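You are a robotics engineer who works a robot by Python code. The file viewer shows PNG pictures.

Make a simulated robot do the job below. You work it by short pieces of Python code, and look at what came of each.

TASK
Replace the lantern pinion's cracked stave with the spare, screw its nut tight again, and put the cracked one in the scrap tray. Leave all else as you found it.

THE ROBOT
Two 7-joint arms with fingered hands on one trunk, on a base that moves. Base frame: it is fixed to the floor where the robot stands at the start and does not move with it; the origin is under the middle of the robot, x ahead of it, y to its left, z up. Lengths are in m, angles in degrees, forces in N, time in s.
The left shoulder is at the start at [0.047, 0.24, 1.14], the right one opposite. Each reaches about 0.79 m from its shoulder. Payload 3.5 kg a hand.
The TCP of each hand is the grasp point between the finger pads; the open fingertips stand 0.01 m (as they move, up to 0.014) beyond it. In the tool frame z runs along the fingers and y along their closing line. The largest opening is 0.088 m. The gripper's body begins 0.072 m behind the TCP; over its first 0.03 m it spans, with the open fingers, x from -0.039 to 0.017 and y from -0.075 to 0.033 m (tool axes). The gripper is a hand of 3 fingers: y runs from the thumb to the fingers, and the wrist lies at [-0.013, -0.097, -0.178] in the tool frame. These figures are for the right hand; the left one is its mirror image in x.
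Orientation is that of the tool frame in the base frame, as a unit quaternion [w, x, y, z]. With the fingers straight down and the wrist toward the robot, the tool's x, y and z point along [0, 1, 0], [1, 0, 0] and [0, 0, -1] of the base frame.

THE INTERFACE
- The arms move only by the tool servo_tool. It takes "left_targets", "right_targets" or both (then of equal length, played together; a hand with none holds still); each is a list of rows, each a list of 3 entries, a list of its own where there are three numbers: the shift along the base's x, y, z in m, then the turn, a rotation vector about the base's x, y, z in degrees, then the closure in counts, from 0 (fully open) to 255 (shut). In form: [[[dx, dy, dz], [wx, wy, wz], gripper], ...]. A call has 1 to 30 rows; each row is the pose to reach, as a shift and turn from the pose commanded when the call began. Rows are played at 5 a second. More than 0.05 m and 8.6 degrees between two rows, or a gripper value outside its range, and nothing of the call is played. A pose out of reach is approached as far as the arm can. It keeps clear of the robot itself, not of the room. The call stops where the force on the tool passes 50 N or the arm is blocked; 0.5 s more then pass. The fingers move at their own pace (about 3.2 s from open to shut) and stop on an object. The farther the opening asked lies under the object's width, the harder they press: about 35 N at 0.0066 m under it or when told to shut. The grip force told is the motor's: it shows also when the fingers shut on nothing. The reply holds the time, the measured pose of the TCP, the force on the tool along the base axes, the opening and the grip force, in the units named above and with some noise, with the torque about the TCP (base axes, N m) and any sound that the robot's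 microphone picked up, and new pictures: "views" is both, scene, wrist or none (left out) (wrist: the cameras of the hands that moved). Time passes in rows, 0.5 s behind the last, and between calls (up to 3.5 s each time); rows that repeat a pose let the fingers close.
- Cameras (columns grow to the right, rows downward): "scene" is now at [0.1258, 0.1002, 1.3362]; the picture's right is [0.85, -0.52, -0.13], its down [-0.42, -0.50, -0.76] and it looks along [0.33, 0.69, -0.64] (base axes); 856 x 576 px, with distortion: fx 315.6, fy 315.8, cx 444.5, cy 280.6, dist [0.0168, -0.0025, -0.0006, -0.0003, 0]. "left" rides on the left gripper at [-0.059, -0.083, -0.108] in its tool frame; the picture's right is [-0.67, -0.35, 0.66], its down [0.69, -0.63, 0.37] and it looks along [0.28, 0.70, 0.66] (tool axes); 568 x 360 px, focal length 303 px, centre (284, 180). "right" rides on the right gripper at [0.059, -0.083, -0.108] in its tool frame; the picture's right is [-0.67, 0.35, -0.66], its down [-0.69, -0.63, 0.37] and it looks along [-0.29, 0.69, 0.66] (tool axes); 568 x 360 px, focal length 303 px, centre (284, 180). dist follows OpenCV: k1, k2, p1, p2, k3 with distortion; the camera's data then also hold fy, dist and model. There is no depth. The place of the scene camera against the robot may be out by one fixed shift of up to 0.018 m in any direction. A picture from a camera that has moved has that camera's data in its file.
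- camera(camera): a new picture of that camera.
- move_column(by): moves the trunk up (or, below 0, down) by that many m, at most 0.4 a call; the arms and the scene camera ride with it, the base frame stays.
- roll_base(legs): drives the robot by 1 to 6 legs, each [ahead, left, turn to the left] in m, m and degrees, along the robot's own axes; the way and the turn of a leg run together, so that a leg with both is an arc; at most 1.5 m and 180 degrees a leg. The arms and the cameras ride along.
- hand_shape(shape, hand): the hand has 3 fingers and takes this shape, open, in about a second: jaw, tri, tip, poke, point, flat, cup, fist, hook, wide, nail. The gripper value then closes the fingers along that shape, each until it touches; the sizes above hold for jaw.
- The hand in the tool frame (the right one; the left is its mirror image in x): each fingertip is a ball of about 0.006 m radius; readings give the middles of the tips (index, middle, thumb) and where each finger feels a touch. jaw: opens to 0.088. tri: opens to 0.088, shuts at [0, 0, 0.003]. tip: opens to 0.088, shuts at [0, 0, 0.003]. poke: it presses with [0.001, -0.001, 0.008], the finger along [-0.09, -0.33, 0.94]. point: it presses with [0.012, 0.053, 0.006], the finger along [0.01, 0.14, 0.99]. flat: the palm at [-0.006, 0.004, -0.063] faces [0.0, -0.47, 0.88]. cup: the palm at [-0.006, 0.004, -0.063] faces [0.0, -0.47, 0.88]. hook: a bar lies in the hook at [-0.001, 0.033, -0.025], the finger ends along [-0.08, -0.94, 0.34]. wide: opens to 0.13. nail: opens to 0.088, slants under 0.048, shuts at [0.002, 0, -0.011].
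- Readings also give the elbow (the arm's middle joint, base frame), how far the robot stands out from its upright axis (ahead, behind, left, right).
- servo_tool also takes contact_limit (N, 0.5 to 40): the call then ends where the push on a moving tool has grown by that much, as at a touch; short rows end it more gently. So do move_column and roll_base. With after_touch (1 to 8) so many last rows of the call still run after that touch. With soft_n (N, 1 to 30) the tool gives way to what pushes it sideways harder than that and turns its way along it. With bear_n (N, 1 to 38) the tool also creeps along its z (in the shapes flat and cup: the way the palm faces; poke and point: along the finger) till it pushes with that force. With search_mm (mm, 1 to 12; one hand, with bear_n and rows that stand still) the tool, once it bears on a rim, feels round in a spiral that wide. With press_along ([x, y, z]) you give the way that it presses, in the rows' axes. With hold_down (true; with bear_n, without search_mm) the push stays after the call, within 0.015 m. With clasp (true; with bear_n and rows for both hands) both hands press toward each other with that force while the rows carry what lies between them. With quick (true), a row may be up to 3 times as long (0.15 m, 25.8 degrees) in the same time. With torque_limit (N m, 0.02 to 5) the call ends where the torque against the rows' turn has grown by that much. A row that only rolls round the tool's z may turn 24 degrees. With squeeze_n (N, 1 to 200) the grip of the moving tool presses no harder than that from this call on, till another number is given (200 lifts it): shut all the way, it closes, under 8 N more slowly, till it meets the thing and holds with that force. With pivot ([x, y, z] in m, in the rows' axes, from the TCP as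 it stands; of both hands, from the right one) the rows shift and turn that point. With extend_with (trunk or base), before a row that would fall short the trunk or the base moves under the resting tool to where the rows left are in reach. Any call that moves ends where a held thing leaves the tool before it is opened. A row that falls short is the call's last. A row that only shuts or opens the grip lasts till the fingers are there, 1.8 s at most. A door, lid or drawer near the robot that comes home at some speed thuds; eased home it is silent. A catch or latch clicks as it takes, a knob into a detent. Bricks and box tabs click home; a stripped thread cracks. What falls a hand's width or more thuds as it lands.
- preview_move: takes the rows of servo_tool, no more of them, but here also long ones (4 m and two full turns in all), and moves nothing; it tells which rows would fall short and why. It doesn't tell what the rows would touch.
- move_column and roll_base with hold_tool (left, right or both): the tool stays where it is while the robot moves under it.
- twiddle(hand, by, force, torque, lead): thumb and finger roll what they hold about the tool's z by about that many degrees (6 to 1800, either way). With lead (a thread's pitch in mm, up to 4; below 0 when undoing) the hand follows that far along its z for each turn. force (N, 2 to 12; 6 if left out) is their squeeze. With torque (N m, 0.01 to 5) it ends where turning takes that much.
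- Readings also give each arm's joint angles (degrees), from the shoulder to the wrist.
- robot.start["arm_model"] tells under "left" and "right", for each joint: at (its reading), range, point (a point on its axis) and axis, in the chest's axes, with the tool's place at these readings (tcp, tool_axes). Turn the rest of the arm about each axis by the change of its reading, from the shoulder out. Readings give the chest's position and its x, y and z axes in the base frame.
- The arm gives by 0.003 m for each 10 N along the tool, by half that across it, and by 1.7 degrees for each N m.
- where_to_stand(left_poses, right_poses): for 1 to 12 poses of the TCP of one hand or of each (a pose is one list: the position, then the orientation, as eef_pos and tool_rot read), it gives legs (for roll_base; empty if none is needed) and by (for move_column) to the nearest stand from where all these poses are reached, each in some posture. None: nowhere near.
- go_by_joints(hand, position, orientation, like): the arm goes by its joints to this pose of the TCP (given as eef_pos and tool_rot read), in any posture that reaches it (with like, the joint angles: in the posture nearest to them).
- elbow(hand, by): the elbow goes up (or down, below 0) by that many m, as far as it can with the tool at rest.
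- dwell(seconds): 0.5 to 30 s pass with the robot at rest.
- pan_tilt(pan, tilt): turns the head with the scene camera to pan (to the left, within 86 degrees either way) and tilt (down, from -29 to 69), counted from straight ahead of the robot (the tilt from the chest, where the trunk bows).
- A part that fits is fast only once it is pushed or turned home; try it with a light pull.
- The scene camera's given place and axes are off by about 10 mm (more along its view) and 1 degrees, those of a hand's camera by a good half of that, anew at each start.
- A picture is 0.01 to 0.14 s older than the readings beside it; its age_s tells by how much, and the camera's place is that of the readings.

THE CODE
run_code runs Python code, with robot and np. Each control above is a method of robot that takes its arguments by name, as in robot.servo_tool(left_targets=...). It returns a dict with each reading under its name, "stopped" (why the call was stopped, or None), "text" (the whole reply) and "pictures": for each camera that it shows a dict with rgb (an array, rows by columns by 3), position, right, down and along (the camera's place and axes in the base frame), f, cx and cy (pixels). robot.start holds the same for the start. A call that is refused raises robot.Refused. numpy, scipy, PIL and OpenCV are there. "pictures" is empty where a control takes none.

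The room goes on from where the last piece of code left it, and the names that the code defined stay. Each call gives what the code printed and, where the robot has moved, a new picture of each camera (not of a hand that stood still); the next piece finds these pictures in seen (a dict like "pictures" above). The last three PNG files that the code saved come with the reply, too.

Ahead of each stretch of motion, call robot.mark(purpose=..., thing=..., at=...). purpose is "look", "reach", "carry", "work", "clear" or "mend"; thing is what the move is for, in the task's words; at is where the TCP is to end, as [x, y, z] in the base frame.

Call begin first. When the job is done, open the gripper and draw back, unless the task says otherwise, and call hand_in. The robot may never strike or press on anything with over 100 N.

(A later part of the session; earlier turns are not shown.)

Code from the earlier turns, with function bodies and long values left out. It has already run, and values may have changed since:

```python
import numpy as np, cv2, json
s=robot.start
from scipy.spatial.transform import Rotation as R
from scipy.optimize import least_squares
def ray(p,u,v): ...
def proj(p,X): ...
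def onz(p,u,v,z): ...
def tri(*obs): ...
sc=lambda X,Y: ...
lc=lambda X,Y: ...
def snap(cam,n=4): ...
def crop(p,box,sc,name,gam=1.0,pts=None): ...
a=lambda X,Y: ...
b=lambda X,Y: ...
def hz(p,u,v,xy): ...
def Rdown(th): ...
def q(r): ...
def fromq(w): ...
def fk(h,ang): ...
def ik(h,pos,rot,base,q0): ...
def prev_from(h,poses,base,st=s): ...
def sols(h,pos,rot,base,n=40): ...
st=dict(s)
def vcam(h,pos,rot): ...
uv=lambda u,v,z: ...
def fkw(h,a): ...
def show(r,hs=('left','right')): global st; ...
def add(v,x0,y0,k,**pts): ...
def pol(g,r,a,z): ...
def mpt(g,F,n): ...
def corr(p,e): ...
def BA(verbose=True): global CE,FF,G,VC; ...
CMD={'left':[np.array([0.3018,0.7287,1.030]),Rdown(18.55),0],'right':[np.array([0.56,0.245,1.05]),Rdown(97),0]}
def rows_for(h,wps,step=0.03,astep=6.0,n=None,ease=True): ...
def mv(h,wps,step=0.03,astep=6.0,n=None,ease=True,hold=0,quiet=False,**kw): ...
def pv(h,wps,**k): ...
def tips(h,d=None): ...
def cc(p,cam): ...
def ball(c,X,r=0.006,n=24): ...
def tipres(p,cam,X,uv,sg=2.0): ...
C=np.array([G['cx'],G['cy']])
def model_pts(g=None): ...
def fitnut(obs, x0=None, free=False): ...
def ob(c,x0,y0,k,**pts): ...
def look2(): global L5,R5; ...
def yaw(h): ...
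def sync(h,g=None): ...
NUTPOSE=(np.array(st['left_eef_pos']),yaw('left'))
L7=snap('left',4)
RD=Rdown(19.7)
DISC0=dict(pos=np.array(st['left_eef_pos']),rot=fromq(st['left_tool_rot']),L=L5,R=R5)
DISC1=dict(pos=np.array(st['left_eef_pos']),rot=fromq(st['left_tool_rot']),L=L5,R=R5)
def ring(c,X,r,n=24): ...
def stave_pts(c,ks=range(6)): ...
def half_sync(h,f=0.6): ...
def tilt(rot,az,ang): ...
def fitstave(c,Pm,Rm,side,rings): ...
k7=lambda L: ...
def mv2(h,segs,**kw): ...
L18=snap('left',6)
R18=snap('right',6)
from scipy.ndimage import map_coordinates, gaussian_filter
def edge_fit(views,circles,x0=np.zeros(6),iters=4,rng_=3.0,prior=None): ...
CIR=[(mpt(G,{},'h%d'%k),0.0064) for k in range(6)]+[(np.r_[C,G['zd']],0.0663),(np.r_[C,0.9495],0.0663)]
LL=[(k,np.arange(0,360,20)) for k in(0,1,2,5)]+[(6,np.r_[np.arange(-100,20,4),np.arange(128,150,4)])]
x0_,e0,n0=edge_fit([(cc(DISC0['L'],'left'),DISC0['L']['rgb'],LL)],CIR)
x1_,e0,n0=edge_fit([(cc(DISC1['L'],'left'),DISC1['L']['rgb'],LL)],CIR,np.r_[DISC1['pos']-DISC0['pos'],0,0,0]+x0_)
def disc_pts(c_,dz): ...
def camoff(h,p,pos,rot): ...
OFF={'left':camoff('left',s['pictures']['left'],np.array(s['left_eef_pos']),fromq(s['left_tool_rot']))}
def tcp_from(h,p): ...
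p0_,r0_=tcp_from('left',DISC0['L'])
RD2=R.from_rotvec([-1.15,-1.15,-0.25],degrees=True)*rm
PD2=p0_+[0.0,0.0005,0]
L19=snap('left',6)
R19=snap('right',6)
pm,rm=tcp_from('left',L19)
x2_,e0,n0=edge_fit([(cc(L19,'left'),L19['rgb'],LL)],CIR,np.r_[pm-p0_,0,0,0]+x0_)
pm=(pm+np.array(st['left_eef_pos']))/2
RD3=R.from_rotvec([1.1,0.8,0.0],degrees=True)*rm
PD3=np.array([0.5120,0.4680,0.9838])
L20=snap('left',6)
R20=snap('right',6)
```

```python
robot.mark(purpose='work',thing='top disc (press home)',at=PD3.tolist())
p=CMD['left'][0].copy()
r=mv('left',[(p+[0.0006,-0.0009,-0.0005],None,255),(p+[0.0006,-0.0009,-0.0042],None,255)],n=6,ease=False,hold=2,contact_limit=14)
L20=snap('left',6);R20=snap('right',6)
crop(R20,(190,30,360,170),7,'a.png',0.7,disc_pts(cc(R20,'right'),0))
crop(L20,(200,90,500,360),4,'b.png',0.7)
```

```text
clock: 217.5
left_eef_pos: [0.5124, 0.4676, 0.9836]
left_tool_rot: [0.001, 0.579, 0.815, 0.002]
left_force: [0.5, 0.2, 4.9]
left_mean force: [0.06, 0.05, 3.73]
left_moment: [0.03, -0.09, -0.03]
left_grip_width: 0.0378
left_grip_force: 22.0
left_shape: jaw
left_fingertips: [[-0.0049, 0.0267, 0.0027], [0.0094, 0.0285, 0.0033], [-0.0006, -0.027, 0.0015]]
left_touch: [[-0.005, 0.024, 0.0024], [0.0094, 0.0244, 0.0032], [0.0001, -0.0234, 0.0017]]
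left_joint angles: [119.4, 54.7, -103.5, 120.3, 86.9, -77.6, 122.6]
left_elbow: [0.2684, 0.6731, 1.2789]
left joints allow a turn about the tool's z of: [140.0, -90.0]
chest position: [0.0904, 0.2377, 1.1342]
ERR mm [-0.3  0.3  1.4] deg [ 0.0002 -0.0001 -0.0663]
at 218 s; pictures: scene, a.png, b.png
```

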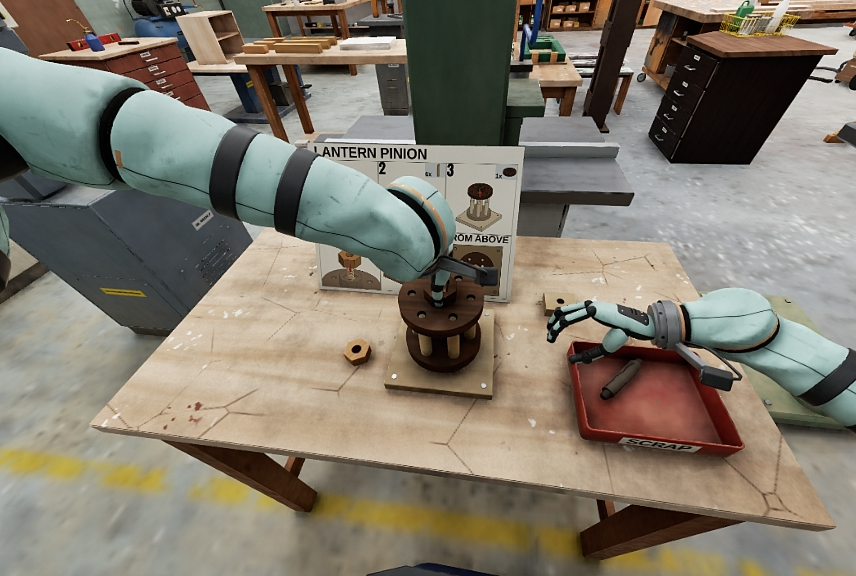

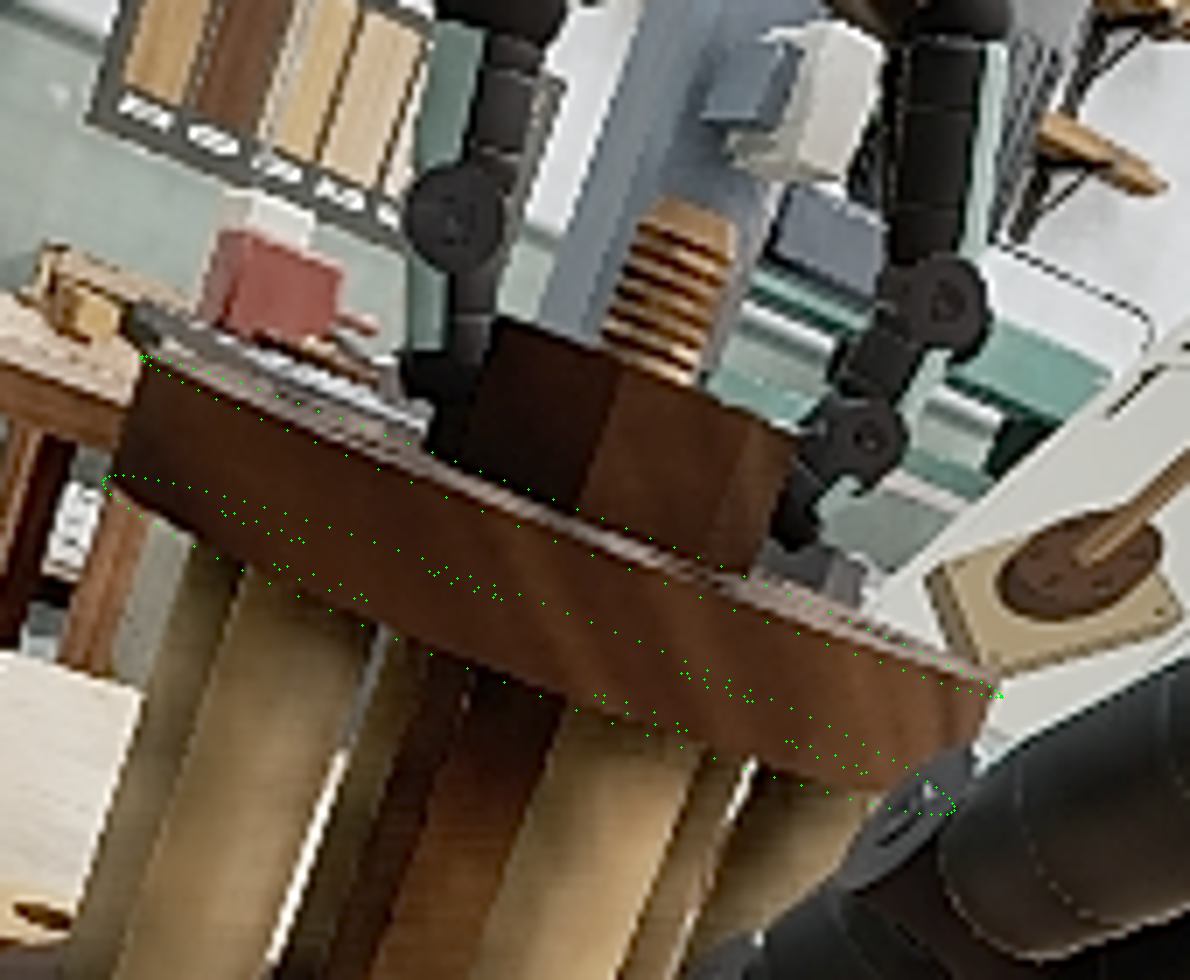

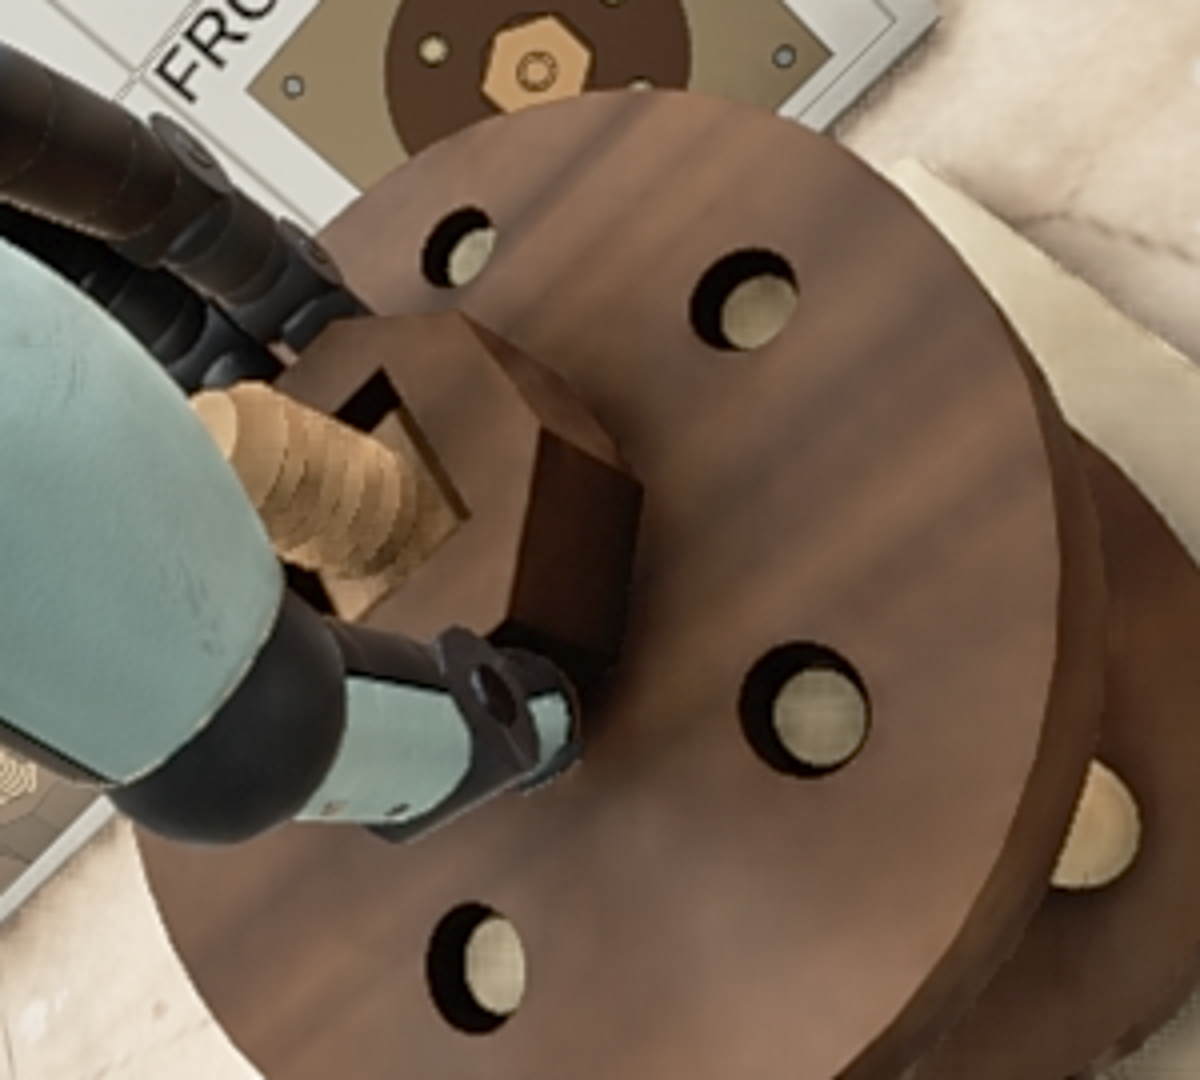

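```python
x,e=fitnut(ob(cc(L7,'left'),230,130,4,nt4=(611,335),nt3=(627,513),nt5=(477,282),nt0=(357,377),nt1=(358,541),nb3=(685,537),nb4=(666,371)),[19,-0.17,-0.08,0.137],True);print(x,e)
NC=C+x[2:4];nth=x[0]-30;print(NC,nth,onz(cc(L7,'left'),230+479/4,130+440/4,0.8395),NUTPOSE)
robot.mark(purpose='clear',thing='top disc',at=[0.512,0.468,1.03])
p=CMD['left'][0].copy()
r=robot.servo_tool(left_targets=[[[0,0,0],[0,0,0],80]]);CMD['left'][2]=80
r=mv('left',[(p+[0,0,0.05],None,30)],n=5)
L21=snap('left',4);crop(L21,(230,110,500,360),4,'b.png',0.7,proj(cc(L21,'left'),model_pts()))
NC=onz(cc(L7,'left'),230+479/4,130+440/4,0.8395)[:2]
robot.mark(purpose='reach',thing='nut',at=[float(NC[0]),float(NC[1]),0.834])
r=robot.hand_shape(shape='tip',hand='left');CMD['left'][2]=0
w=[([0.465,0.56,1.025],Rdown(8),20),(np.r_[NC,0.95],Rdown(-5),50),(np.r_[NC,0.875],Rdown(nth),75)]
pv('left',w+[(np.r_[NC,0.834],None,None)])
r=mv('left',w,step=0.033)
L22=snap('left',4);crop(L22,(230,130,470,360),4,'a.png',0.7,ring(cc(L22,'left'),np.r_[NC,0.8395],0.008))
```

```text
[17.4595 -0.171  -0.0803  0.1369] 0.4701548003493214
[0.4318 0.606 ] -12.540453303284178 [0.4307 0.6055 0.8395] (array([0.4319, 0.607 , 0.8351]), -9.406979943559113)
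clock: 220.7
left_eef_pos: [0.5116, 0.4678, 1.0332]
left_tool_rot: [0.002, 0.578, 0.816, 0.001]
left_force: [-0.2, 0.1, 0.1]
left_moment: [-0.02, 0.03, 0.01]
left_grip_width: 0.078
left_grip_force: 0.1
left_shape: jaw
left_fingertips: [[-0.0049, 0.0439, 0.0042], [0.0087, 0.0446, 0.0039], [0.0005, -0.0455, 0.0014]]
left_joint angles: [124.8, 57.4, -101.0, 119.2, 96.0, -79.4, 117.2]
left_elbow: [0.2524, 0.6673, 1.3021]
left joints allow a turn about the tool's z of: [130.0, -80.0]
chest position: [0.0906, 0.2378, 1.1341]
ERR mm [-1.1  0.5  1. ] deg [-0.1599 -0.0274  0.0931]
every row is in reach
clock: 224.3
left_eef_pos: [0.4295, 0.6058, 0.8738]
left_tool_rot: [0.0, 0.781, 0.624, 0.0]
left_force: [0.5, 0.4, -0.5]
left_moment: [-0.01, -0.02, 0.0]
left_grip_width: 0.0725
left_grip_force: 0.0
left_shape: tip
left_fingertips: [[-0.0003, 0.0369, 0.0041], [0.0081, -0.003, -0.0401], [0.0, -0.0369, 0.0036]]
left_joint angles: [91.7, 86.3, -104.6, 125.6, 60.4, -34.8, 60.1]
left_elbow: [0.1231, 0.7725, 1.1985]
left joints allow a turn about the tool's z of: [0.0, -80.0]
chest position: [0.0897, 0.238, 1.1332]
ERR mm [-1.1833  0.2884 -1.2   ] deg [ 0.      0.     -0.2115]
at 225 s; pictures: scene, left, b.png, a.png
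```

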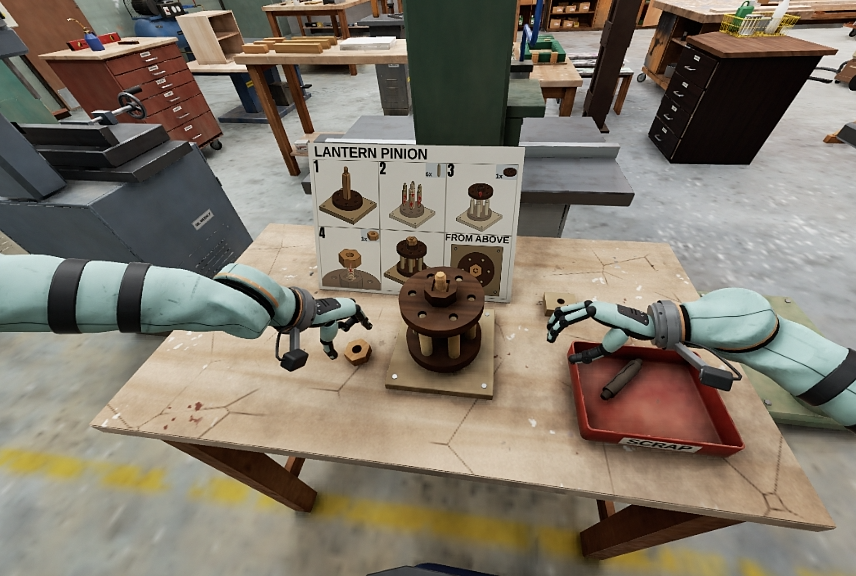

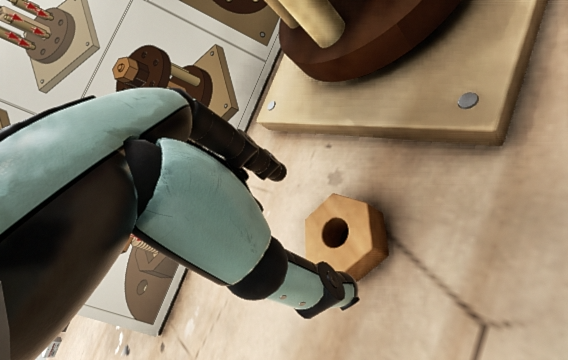

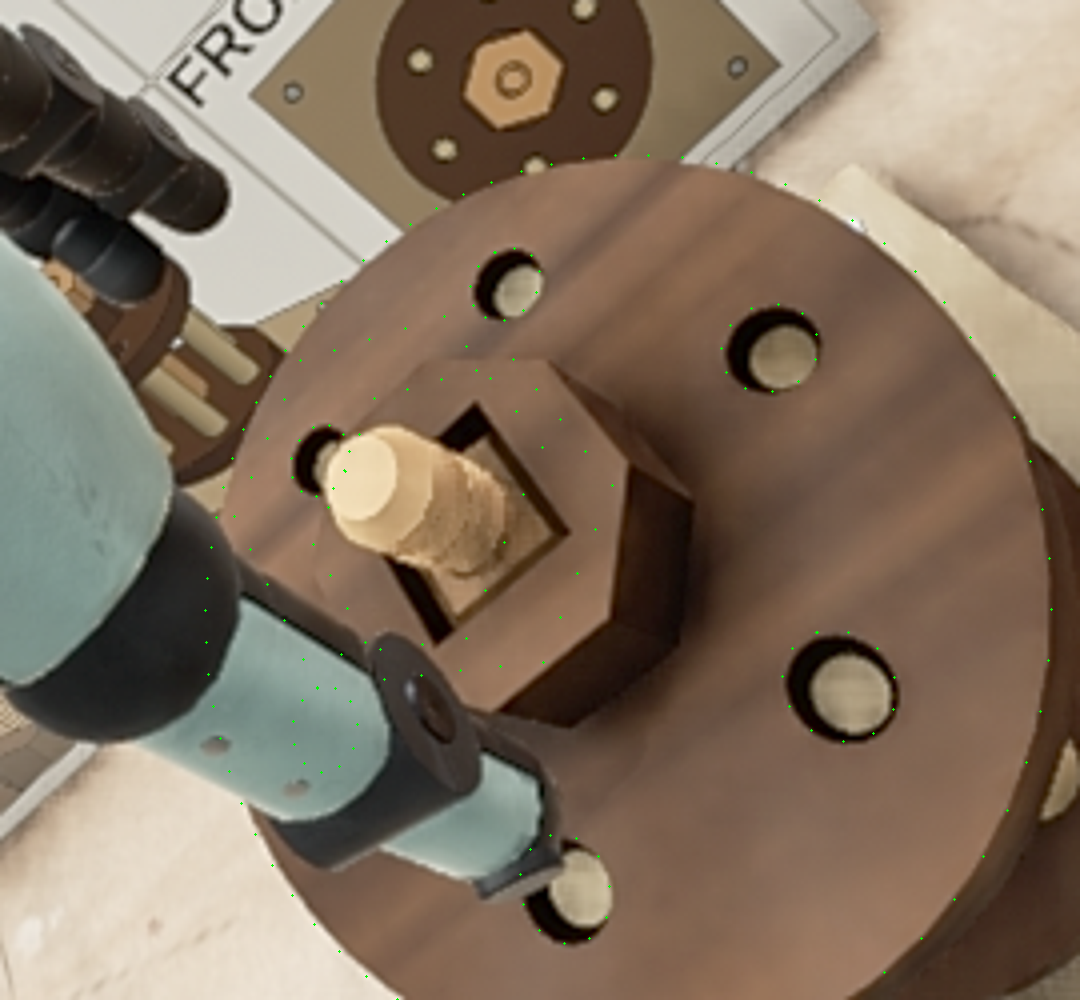

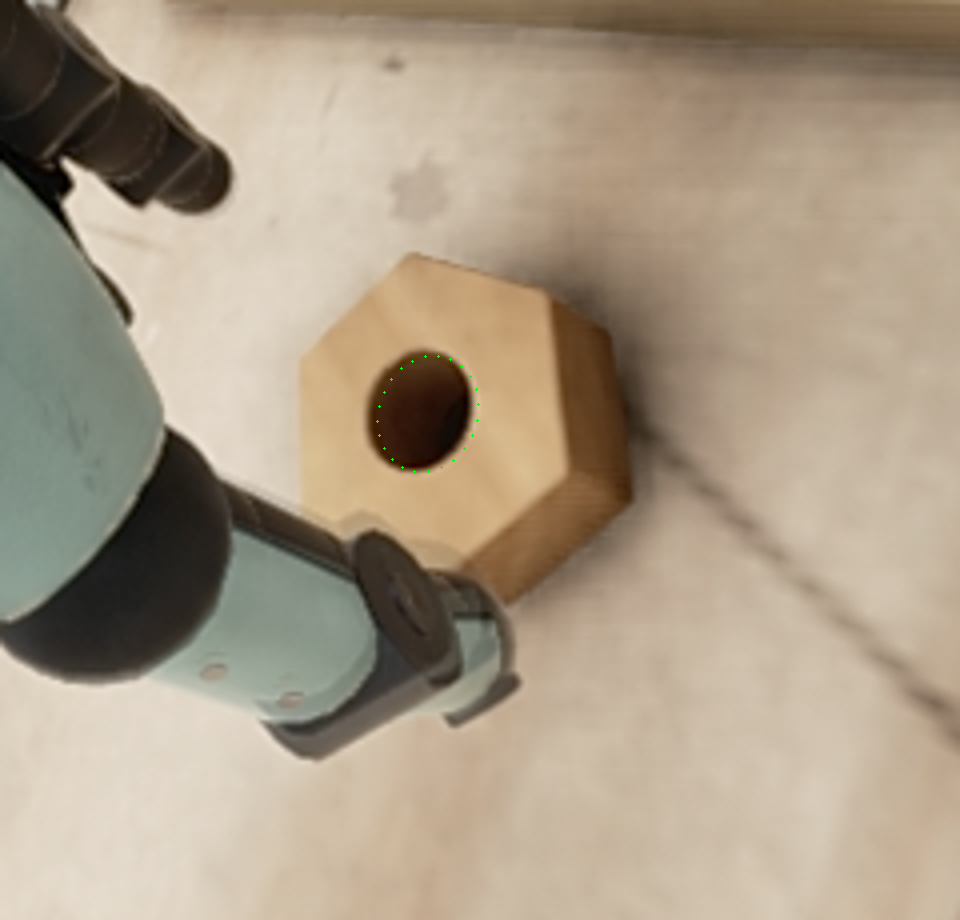

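```python
X=onz(cc(L22,'left'),230+419/4,130+411/4,0.8395);print(X)
NC=(X[:2]+np.array([0.4318,0.6062]))/2
half_sync('left')
r=mv('left',[(np.r_[NC,0.8345],Rdown(-12),100)],n=6)
r=robot.servo_tool(left_targets=[[[0,0,0],[0,0,0],255]]*3,squeeze_n=11);CMD['left'][2]=255;show(r,('left',))
L23=snap('left',4);NUT0=dict(L=L23,pos=np.array(st['left_eef_pos']))
crop(L23,(200,130,440,360),4,'c.png',0.7)
if 0.03<st['left_grip_width']<0.042:
    robot.mark(purpose='carry',thing='nut (onto the stud)',at=[float(C[0]),float(C[1]),1.018])
    w=[(np.r_[NC+[0.002,-0.003],0.96],Rdown(10),255),([0.465,0.555,1.04],Rdown(35),255),(np.r_[C,1.04],Rdown(60),255)]
    pv('left',w)
    r=mv('left',w,step=0.03,astep=5)
    L24=snap('left',6);R24=snap('right',6)
    crop(L24,(230,140,420,320),6,'a.png',0.7)
    crop(R24,(235,0,345,110),10,'b.png',0.7)
```

```text
[0.4317 0.6061 0.8395]
clock: 228.1
left_eef_pos: [0.4314, 0.6054, 0.8354]
left_tool_rot: [-0.001, 0.778, 0.628, 0.0]
left_force: [0.4, -0.7, -0.1]
left_moment: [-0.03, 0.0, 0.0]
left_grip_width: 0.054
left_grip_force: 0.1
left_shape: tip
left_fingertips: [[-0.0001, 0.0327, 0.0034], [0.0081, -0.003, -0.0401], [0.0007, -0.0325, 0.0018]]
left_joint angles: [84.0, 82.3, -102.0, 122.3, 50.9, -33.9, 66.0]
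left_elbow: [0.1385, 0.7722, 1.1732]
left joints allow a turn about the tool's z of: [10.0, -80.0]
chest position: [0.0898, 0.238, 1.1331]
ERR mm [-0.3726 -0.7341  0.9   ] deg [ 0.0891  0.0721 -0.1792]
clock: 229.8
left_eef_pos: [0.4314, 0.6053, 0.8354]
left_tool_rot: [-0.001, 0.778, 0.628, 0.0]
left_force: [-0.1, 0.4, 0.7]
left_mean force: [-0.06, -0.2, 0.14]
left_moment: [-0.02, 0.01, 0.0]
left_grip_width: 0.0356
left_grip_force: 11.9
left_shape: tip
left_fingertips: [[0.0002, 0.0243, 0.0031], [0.0072, -0.0024, -0.0457], [0.0, -0.0256, 0.0027]]
left_touch: [[0.0005, 0.0212, 0.003], -, [0.0009, -0.0211, 0.0024]]
left_joint angles: [84.0, 82.3, -102.0, 122.4, 50.9, -33.9, 66.0]
left_elbow: [0.1385, 0.7722, 1.1732]
left joints allow a turn about the tool's z of: [10.0, -80.0]
chest position: [0.0898, 0.238, 1.1331]
every row is in reach
clock: 234.5
left_eef_pos: [0.5112, 0.4682, 1.0407]
left_tool_rot: [-0.002, 0.259, 0.966, 0.002]
left_force: [0.0, -0.5, -0.7]
left_moment: [0.01, -0.02, -0.01]
left_grip_width: 0.0356
left_grip_force: 10.5
left_shape: tip
left_fingertips: [[0.0002, 0.0243, 0.0031], [0.0073, -0.0018, -0.0495], [-0.0014, -0.026, 0.0025]]
left_touch: [[-0.0002, 0.0202, 0.0034], -, [-0.0011, -0.0219, 0.0023]]
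left_joint angles: [132.2, 43.7, -106.6, 107.6, 122.0, -102.6, 158.2]
left_elbow: [0.2864, 0.6019, 1.3278]
left joints allow a turn about the tool's z of: [170.0, -40.0]
chest position: [0.0904, 0.2373, 1.1345]
ERR mm [-0.8964 -0.8856  0.7   ] deg [ 0.2807  0.162  -0.0178]
at 235 s; pictures: scene, left, c.png, a.png, b.png
```

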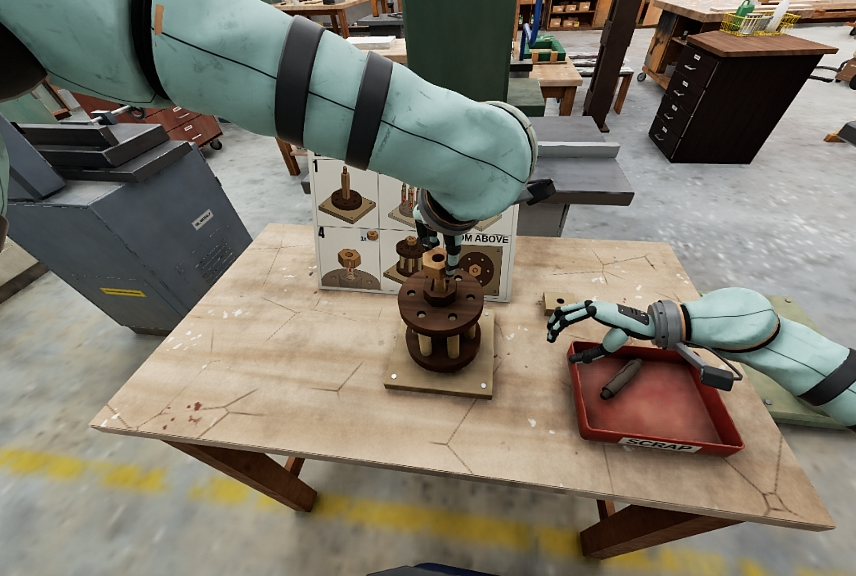

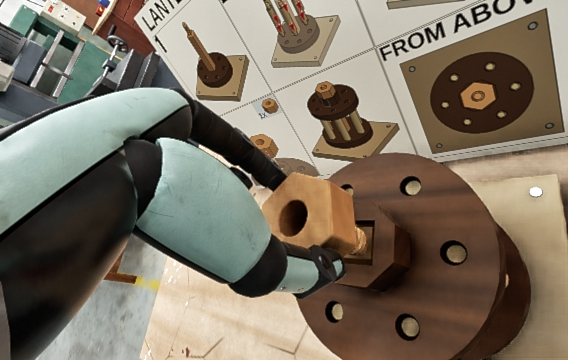

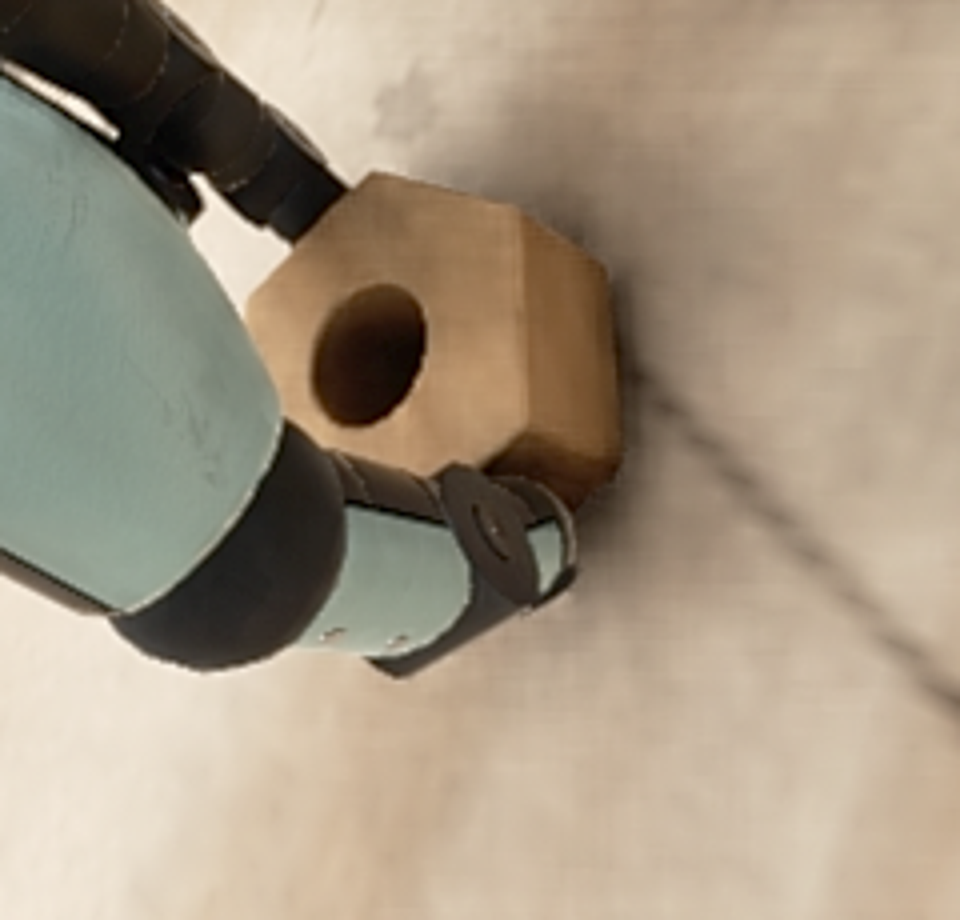

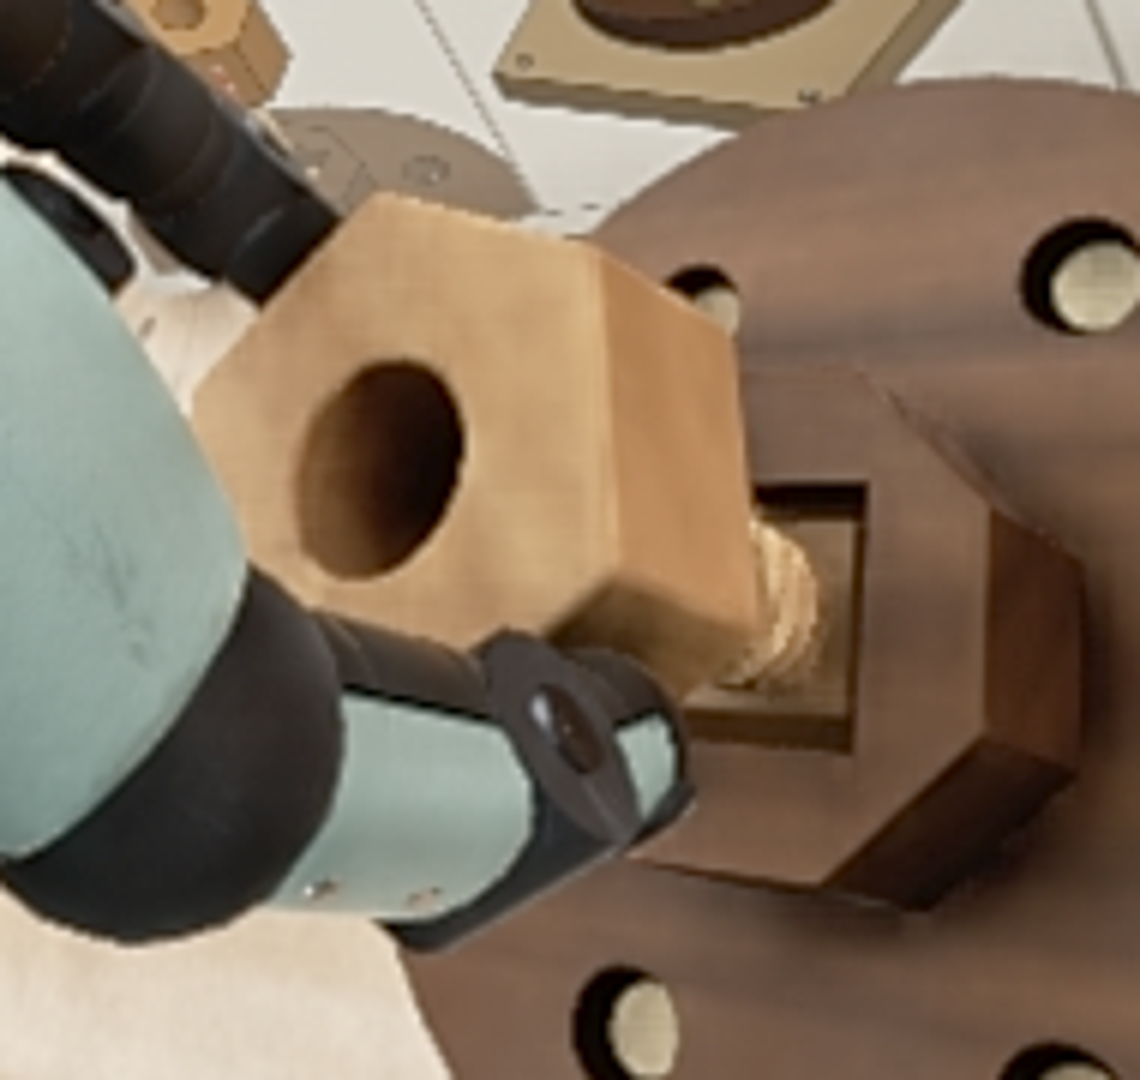

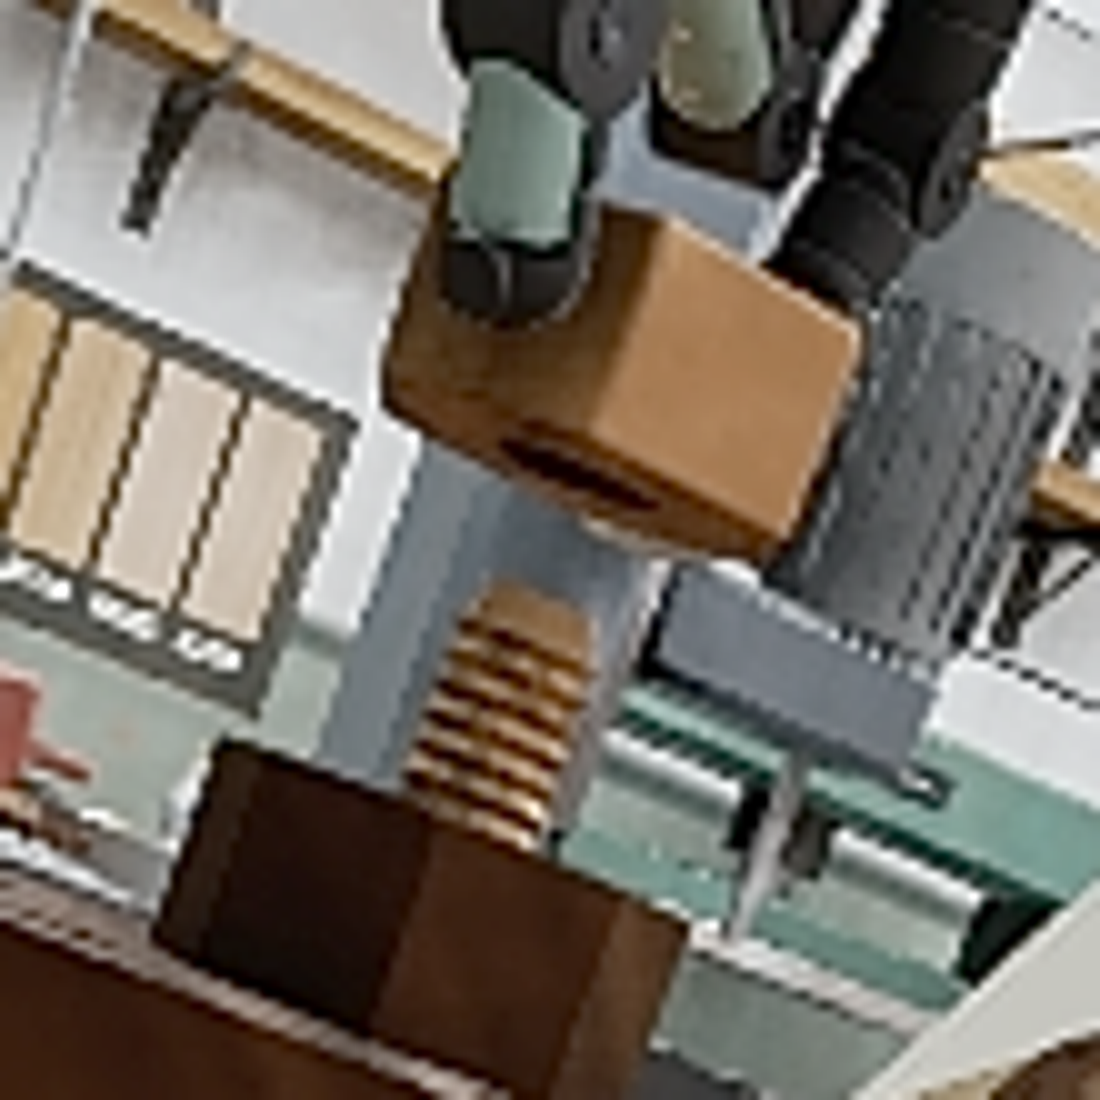

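```python
def nutp(n):
    h=0.0185
    if n=='ct': return np.array([0,0,h])
    if n=='cb': return np.zeros(3)
    a=np.radians(60*int(n[2]));return np.array([.024*np.cos(a),.024*np.sin(a),h if n[1]=='t' else 0])
def fit6(obs,x0):
    def f(x):
        Rr=R.from_rotvec([x[3],x[4],0],degrees=True)*R.from_euler('z',x[5],degrees=True)
        return np.concatenate([proj(c_,x[:3]+Rr.apply(nutp(n)))[0]-[u,v] for c_,n,u,v in obs])
    r_=least_squares(f,x0,x_scale='jac');return r_.x,r_.fun.round(1)
cL,cR=cc(L24,'left'),cc(R24,'right')
oL=ob(cL,230,140,6,nt4=(617,578),nb4=(758,627),nt5=(600,250),nb5=(735,335),nt0=(378,192),nt1=(195,397),ct=(380,469))
oR=ob(cR,235,0,10,nt4=(660,213),nb4=(588,397),nt5=(865,328),nb5=(787,535),nb0=(762,567),cb=(580,472))
print(fit6(oL+oR,[.512,.469,1.027,0,0,30]));print(fit6(oL,[.512,.469,1.027,0,0,30]))
print('on bench',fit6(ob(cc(L23,'left'),200,130,4,nt4=(528,428),nb4=(623,460),nt5=(519,208),nb5=(608,268),nt0=(372,171),nt1=(249,303),ct=(369,355)),[.432,.606,.82,0,0,-42]))
print('stud R',hz(cR,235+53.8,59.0,C),'nut hole R',hz(cR,235+58.0,47.2,C))
print('holes L',onz(cL,230+1087/6,140+275/6,G['zd'])-mpt(G,{},'h2'),onz(cL,230+627/6,140+1023/6,G['zd'])-mpt(G,{},'h5'))
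print(tcp_from('left',L24)[0])
```

```text
(array([ 0.5112,  0.4684,  1.0243, -1.0636, -0.0226, 30.2357]), array([-0.5, -0.4,  0.4,  1.4, -0.4,  0.1, -0.2, -0.2,  0.4,  0.5,  0.2, -0.7, -0.4,  0.5,  1.1, -0.3,  0.7,  2.4,  0.1,  0.3,  0.4, -0.6,  0. ,
       -0.4,  0. , -0.7]))
(array([ 0.5113,  0.4691,  1.0237, -0.2945, -0.3318, 30.3729]), array([ 0.2, -0.6,  0.5,  0.8, -0.3,  0.2, -0.5, -0.6,  0.2,  0.4,  0.1, -0.8, -0.1,  0.4]))
on bench (array([  0.4301,   0.607 ,   0.8192,  -0.2271,   0.6417, -42.1593]), array([ 0.1, -0.7,  0.2,  1.2, -0.4,  0.5, -0.4, -0.9,  0.1,  0.1, -0. , -0.3,  0.4,  0.1]))
stud R [0.5115 0.4691 1.0122] nut hole R [0.5114 0.4691 1.0237]
holes L [ 0.0001 -0.0005  0.    ] [0.001  0.0004 0.    ]
[0.5113 0.4706 1.0402]
at 235 s; pictures: none, as the robot has not moved
```

```python
p=CMD['left'][0].copy()
r=mv('left',[(p+[0.0003,0,-0.024],None,255)],n=10,ease=False,contact_limit=2.5)
def look3():
    global L24,R24
    L24=snap('left',4);R24=snap('right',6)
    crop(L24,(230,140,420,320),5,'a.png',0.7)
    crop(R24,(230,20,340,130),9,'b.png',0.7)
look3()
```

```text
clock: 237.3
left_eef_pos: [0.5129, 0.4685, 1.0173]
left_tool_rot: [-0.002, 0.259, 0.966, 0.002]
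left_force: [0.5, 1.9, 2.7]
left_moment: [0.02, -0.03, 0.0]
left_grip_width: 0.0355
left_grip_force: 11.5
left_shape: tip
left_fingertips: [[-0.0002, 0.0243, 0.0037], [0.0073, -0.0018, -0.0495], [-0.0008, -0.0253, 0.0026]]
left_touch: [[-0.0002, 0.0207, 0.0024], -, [-0.001, -0.0206, 0.0023]]
left_joint angles: [129.9, 42.4, -107.6, 108.1, 118.8, -100.9, 159.8]
left_elbow: [0.2929, 0.5974, 1.3145]
left joints allow a turn about the tool's z of: [170.0, -40.0]
chest position: [0.0903, 0.2376, 1.1346]
stopped in row 10 (left hand): the force on the tool changed by as much as was asked; the commanded pose now lies on the row's line, as far along as the tool got
ERR mm [ 0.5036 -0.5856  1.3   ] deg [ 0.2807  0.162  -0.0178]
at 237 s; pictures: scene, left, a.png, b.png
```

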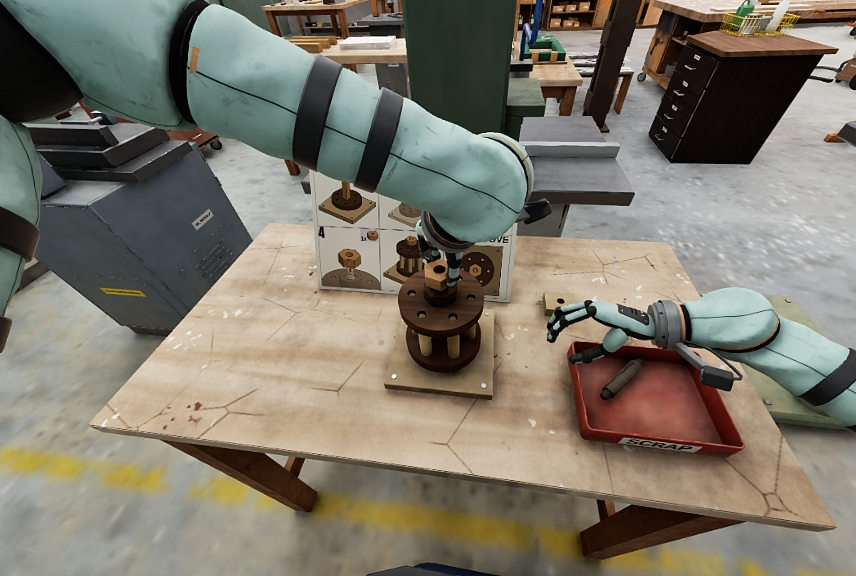

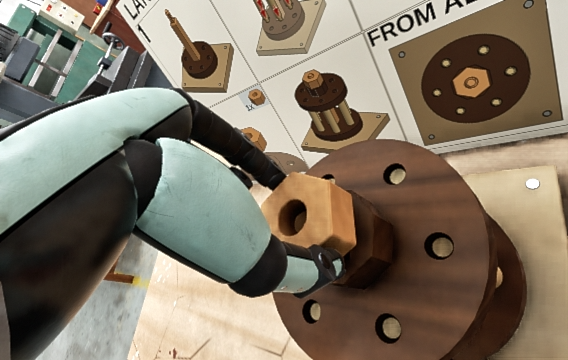

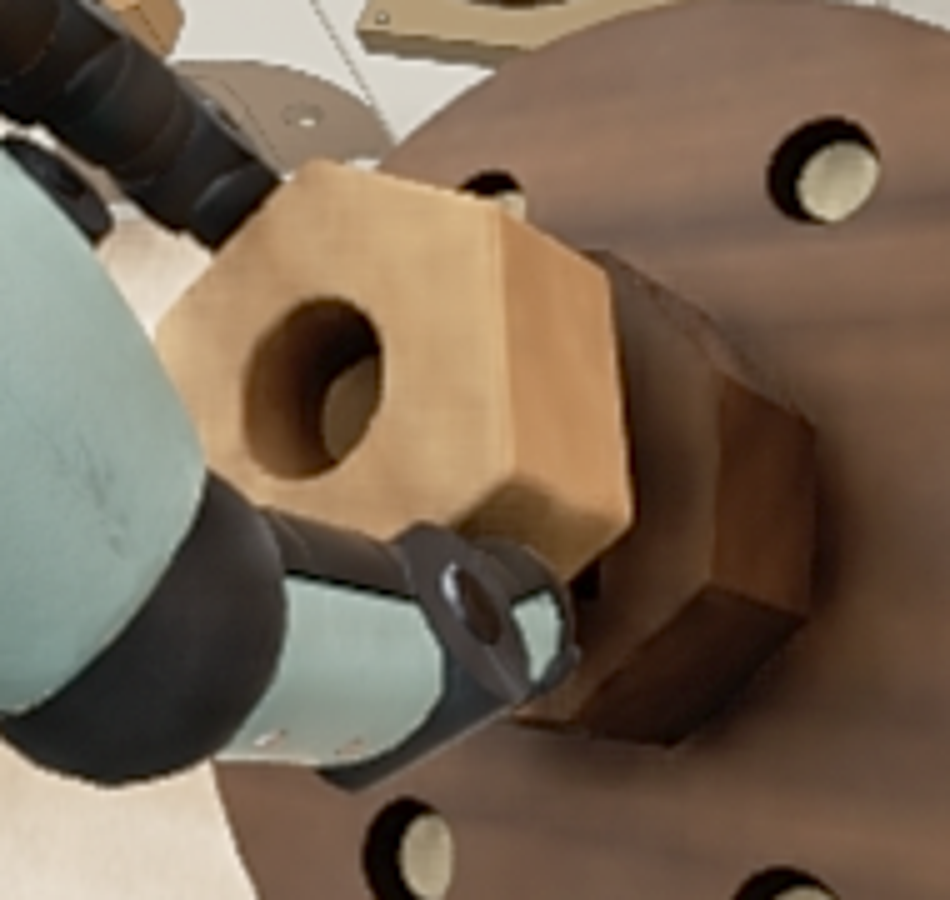

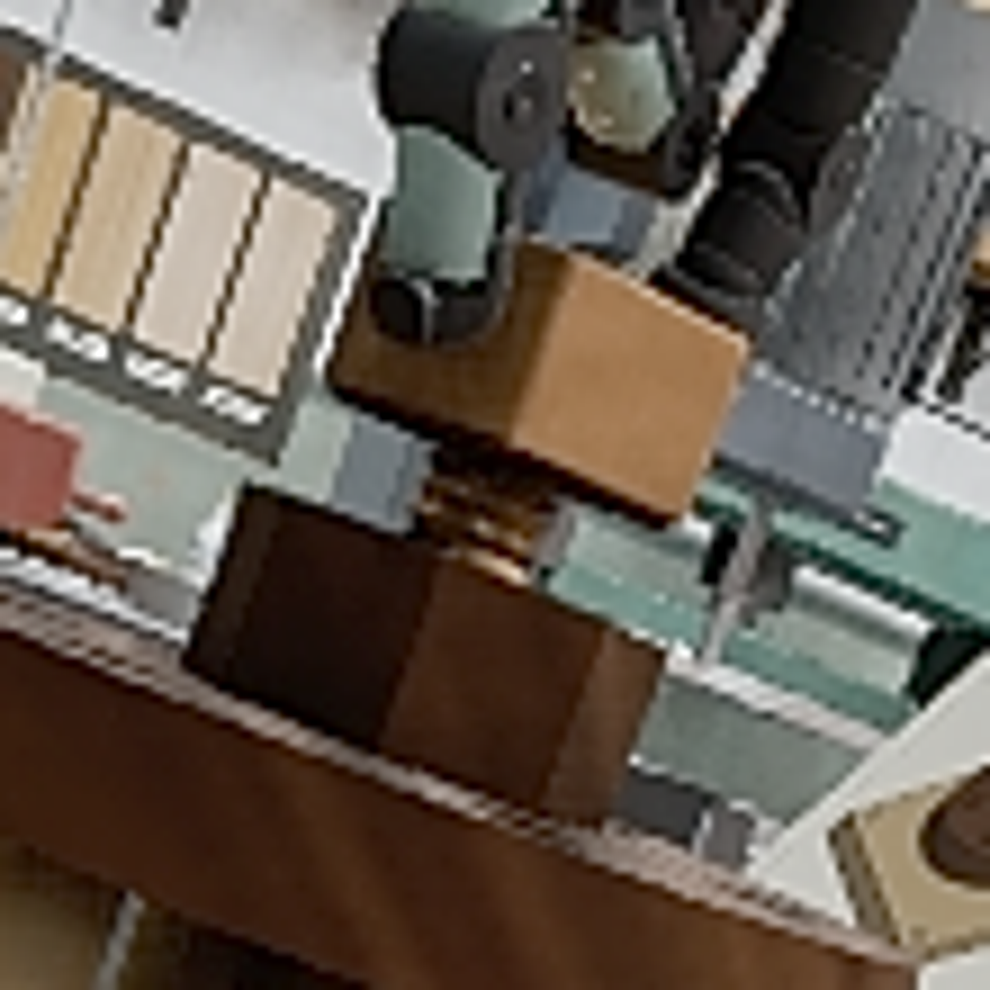

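```python
robot.mark(purpose='work',thing='nut (screw tight)',at=[float(C[0]),float(C[1]),1.004])
n=12;wv=np.arange(1,n+1)/n;wv=0.5*wv+0.5*(3*wv**2-2*wv**3)
rows=[[[0,0.0003*a,-0.001*a],[0,0,float(-120*a)],255] for a in wv]
print(robot.preview_move(left_targets=rows)['text'].split('\n')[0])
r=robot.servo_tool(left_targets=rows,bear_n=3,torque_limit=0.25);show(r,('left',));print(yaw('left'))
look3()
```

```text
every row is in reach
clock: 240.1
left_eef_pos: [0.5128, 0.4678, 1.0168]
left_tool_rot: [0.001, 0.966, 0.26, 0.002]
left_force: [-0.3, -1.0, 3.0]
left_moment: [-0.03, -0.02, 0.04]
left_grip_width: 0.0354
left_grip_force: 10.8
left_shape: tip
left_fingertips: [[-0.0002, 0.0243, 0.0037], [0.0073, -0.0018, -0.0495], [-0.0008, -0.0253, 0.0026]]
left_touch: [[-0.0006, 0.0209, 0.004], -, [-0.0016, -0.0214, 0.0021]]
left_joint angles: [94.0, 63.6, -72.2, 103.4, 129.1, -64.2, -4.9]
left_elbow: [0.2396, 0.728, 1.1926]
left joints allow a turn about the tool's z of: [60.0, -160.0]
chest position: [0.0902, 0.2377, 1.1345]
-59.87181639587137
at 240 s; pictures: scene, left, a.png, b.png
```

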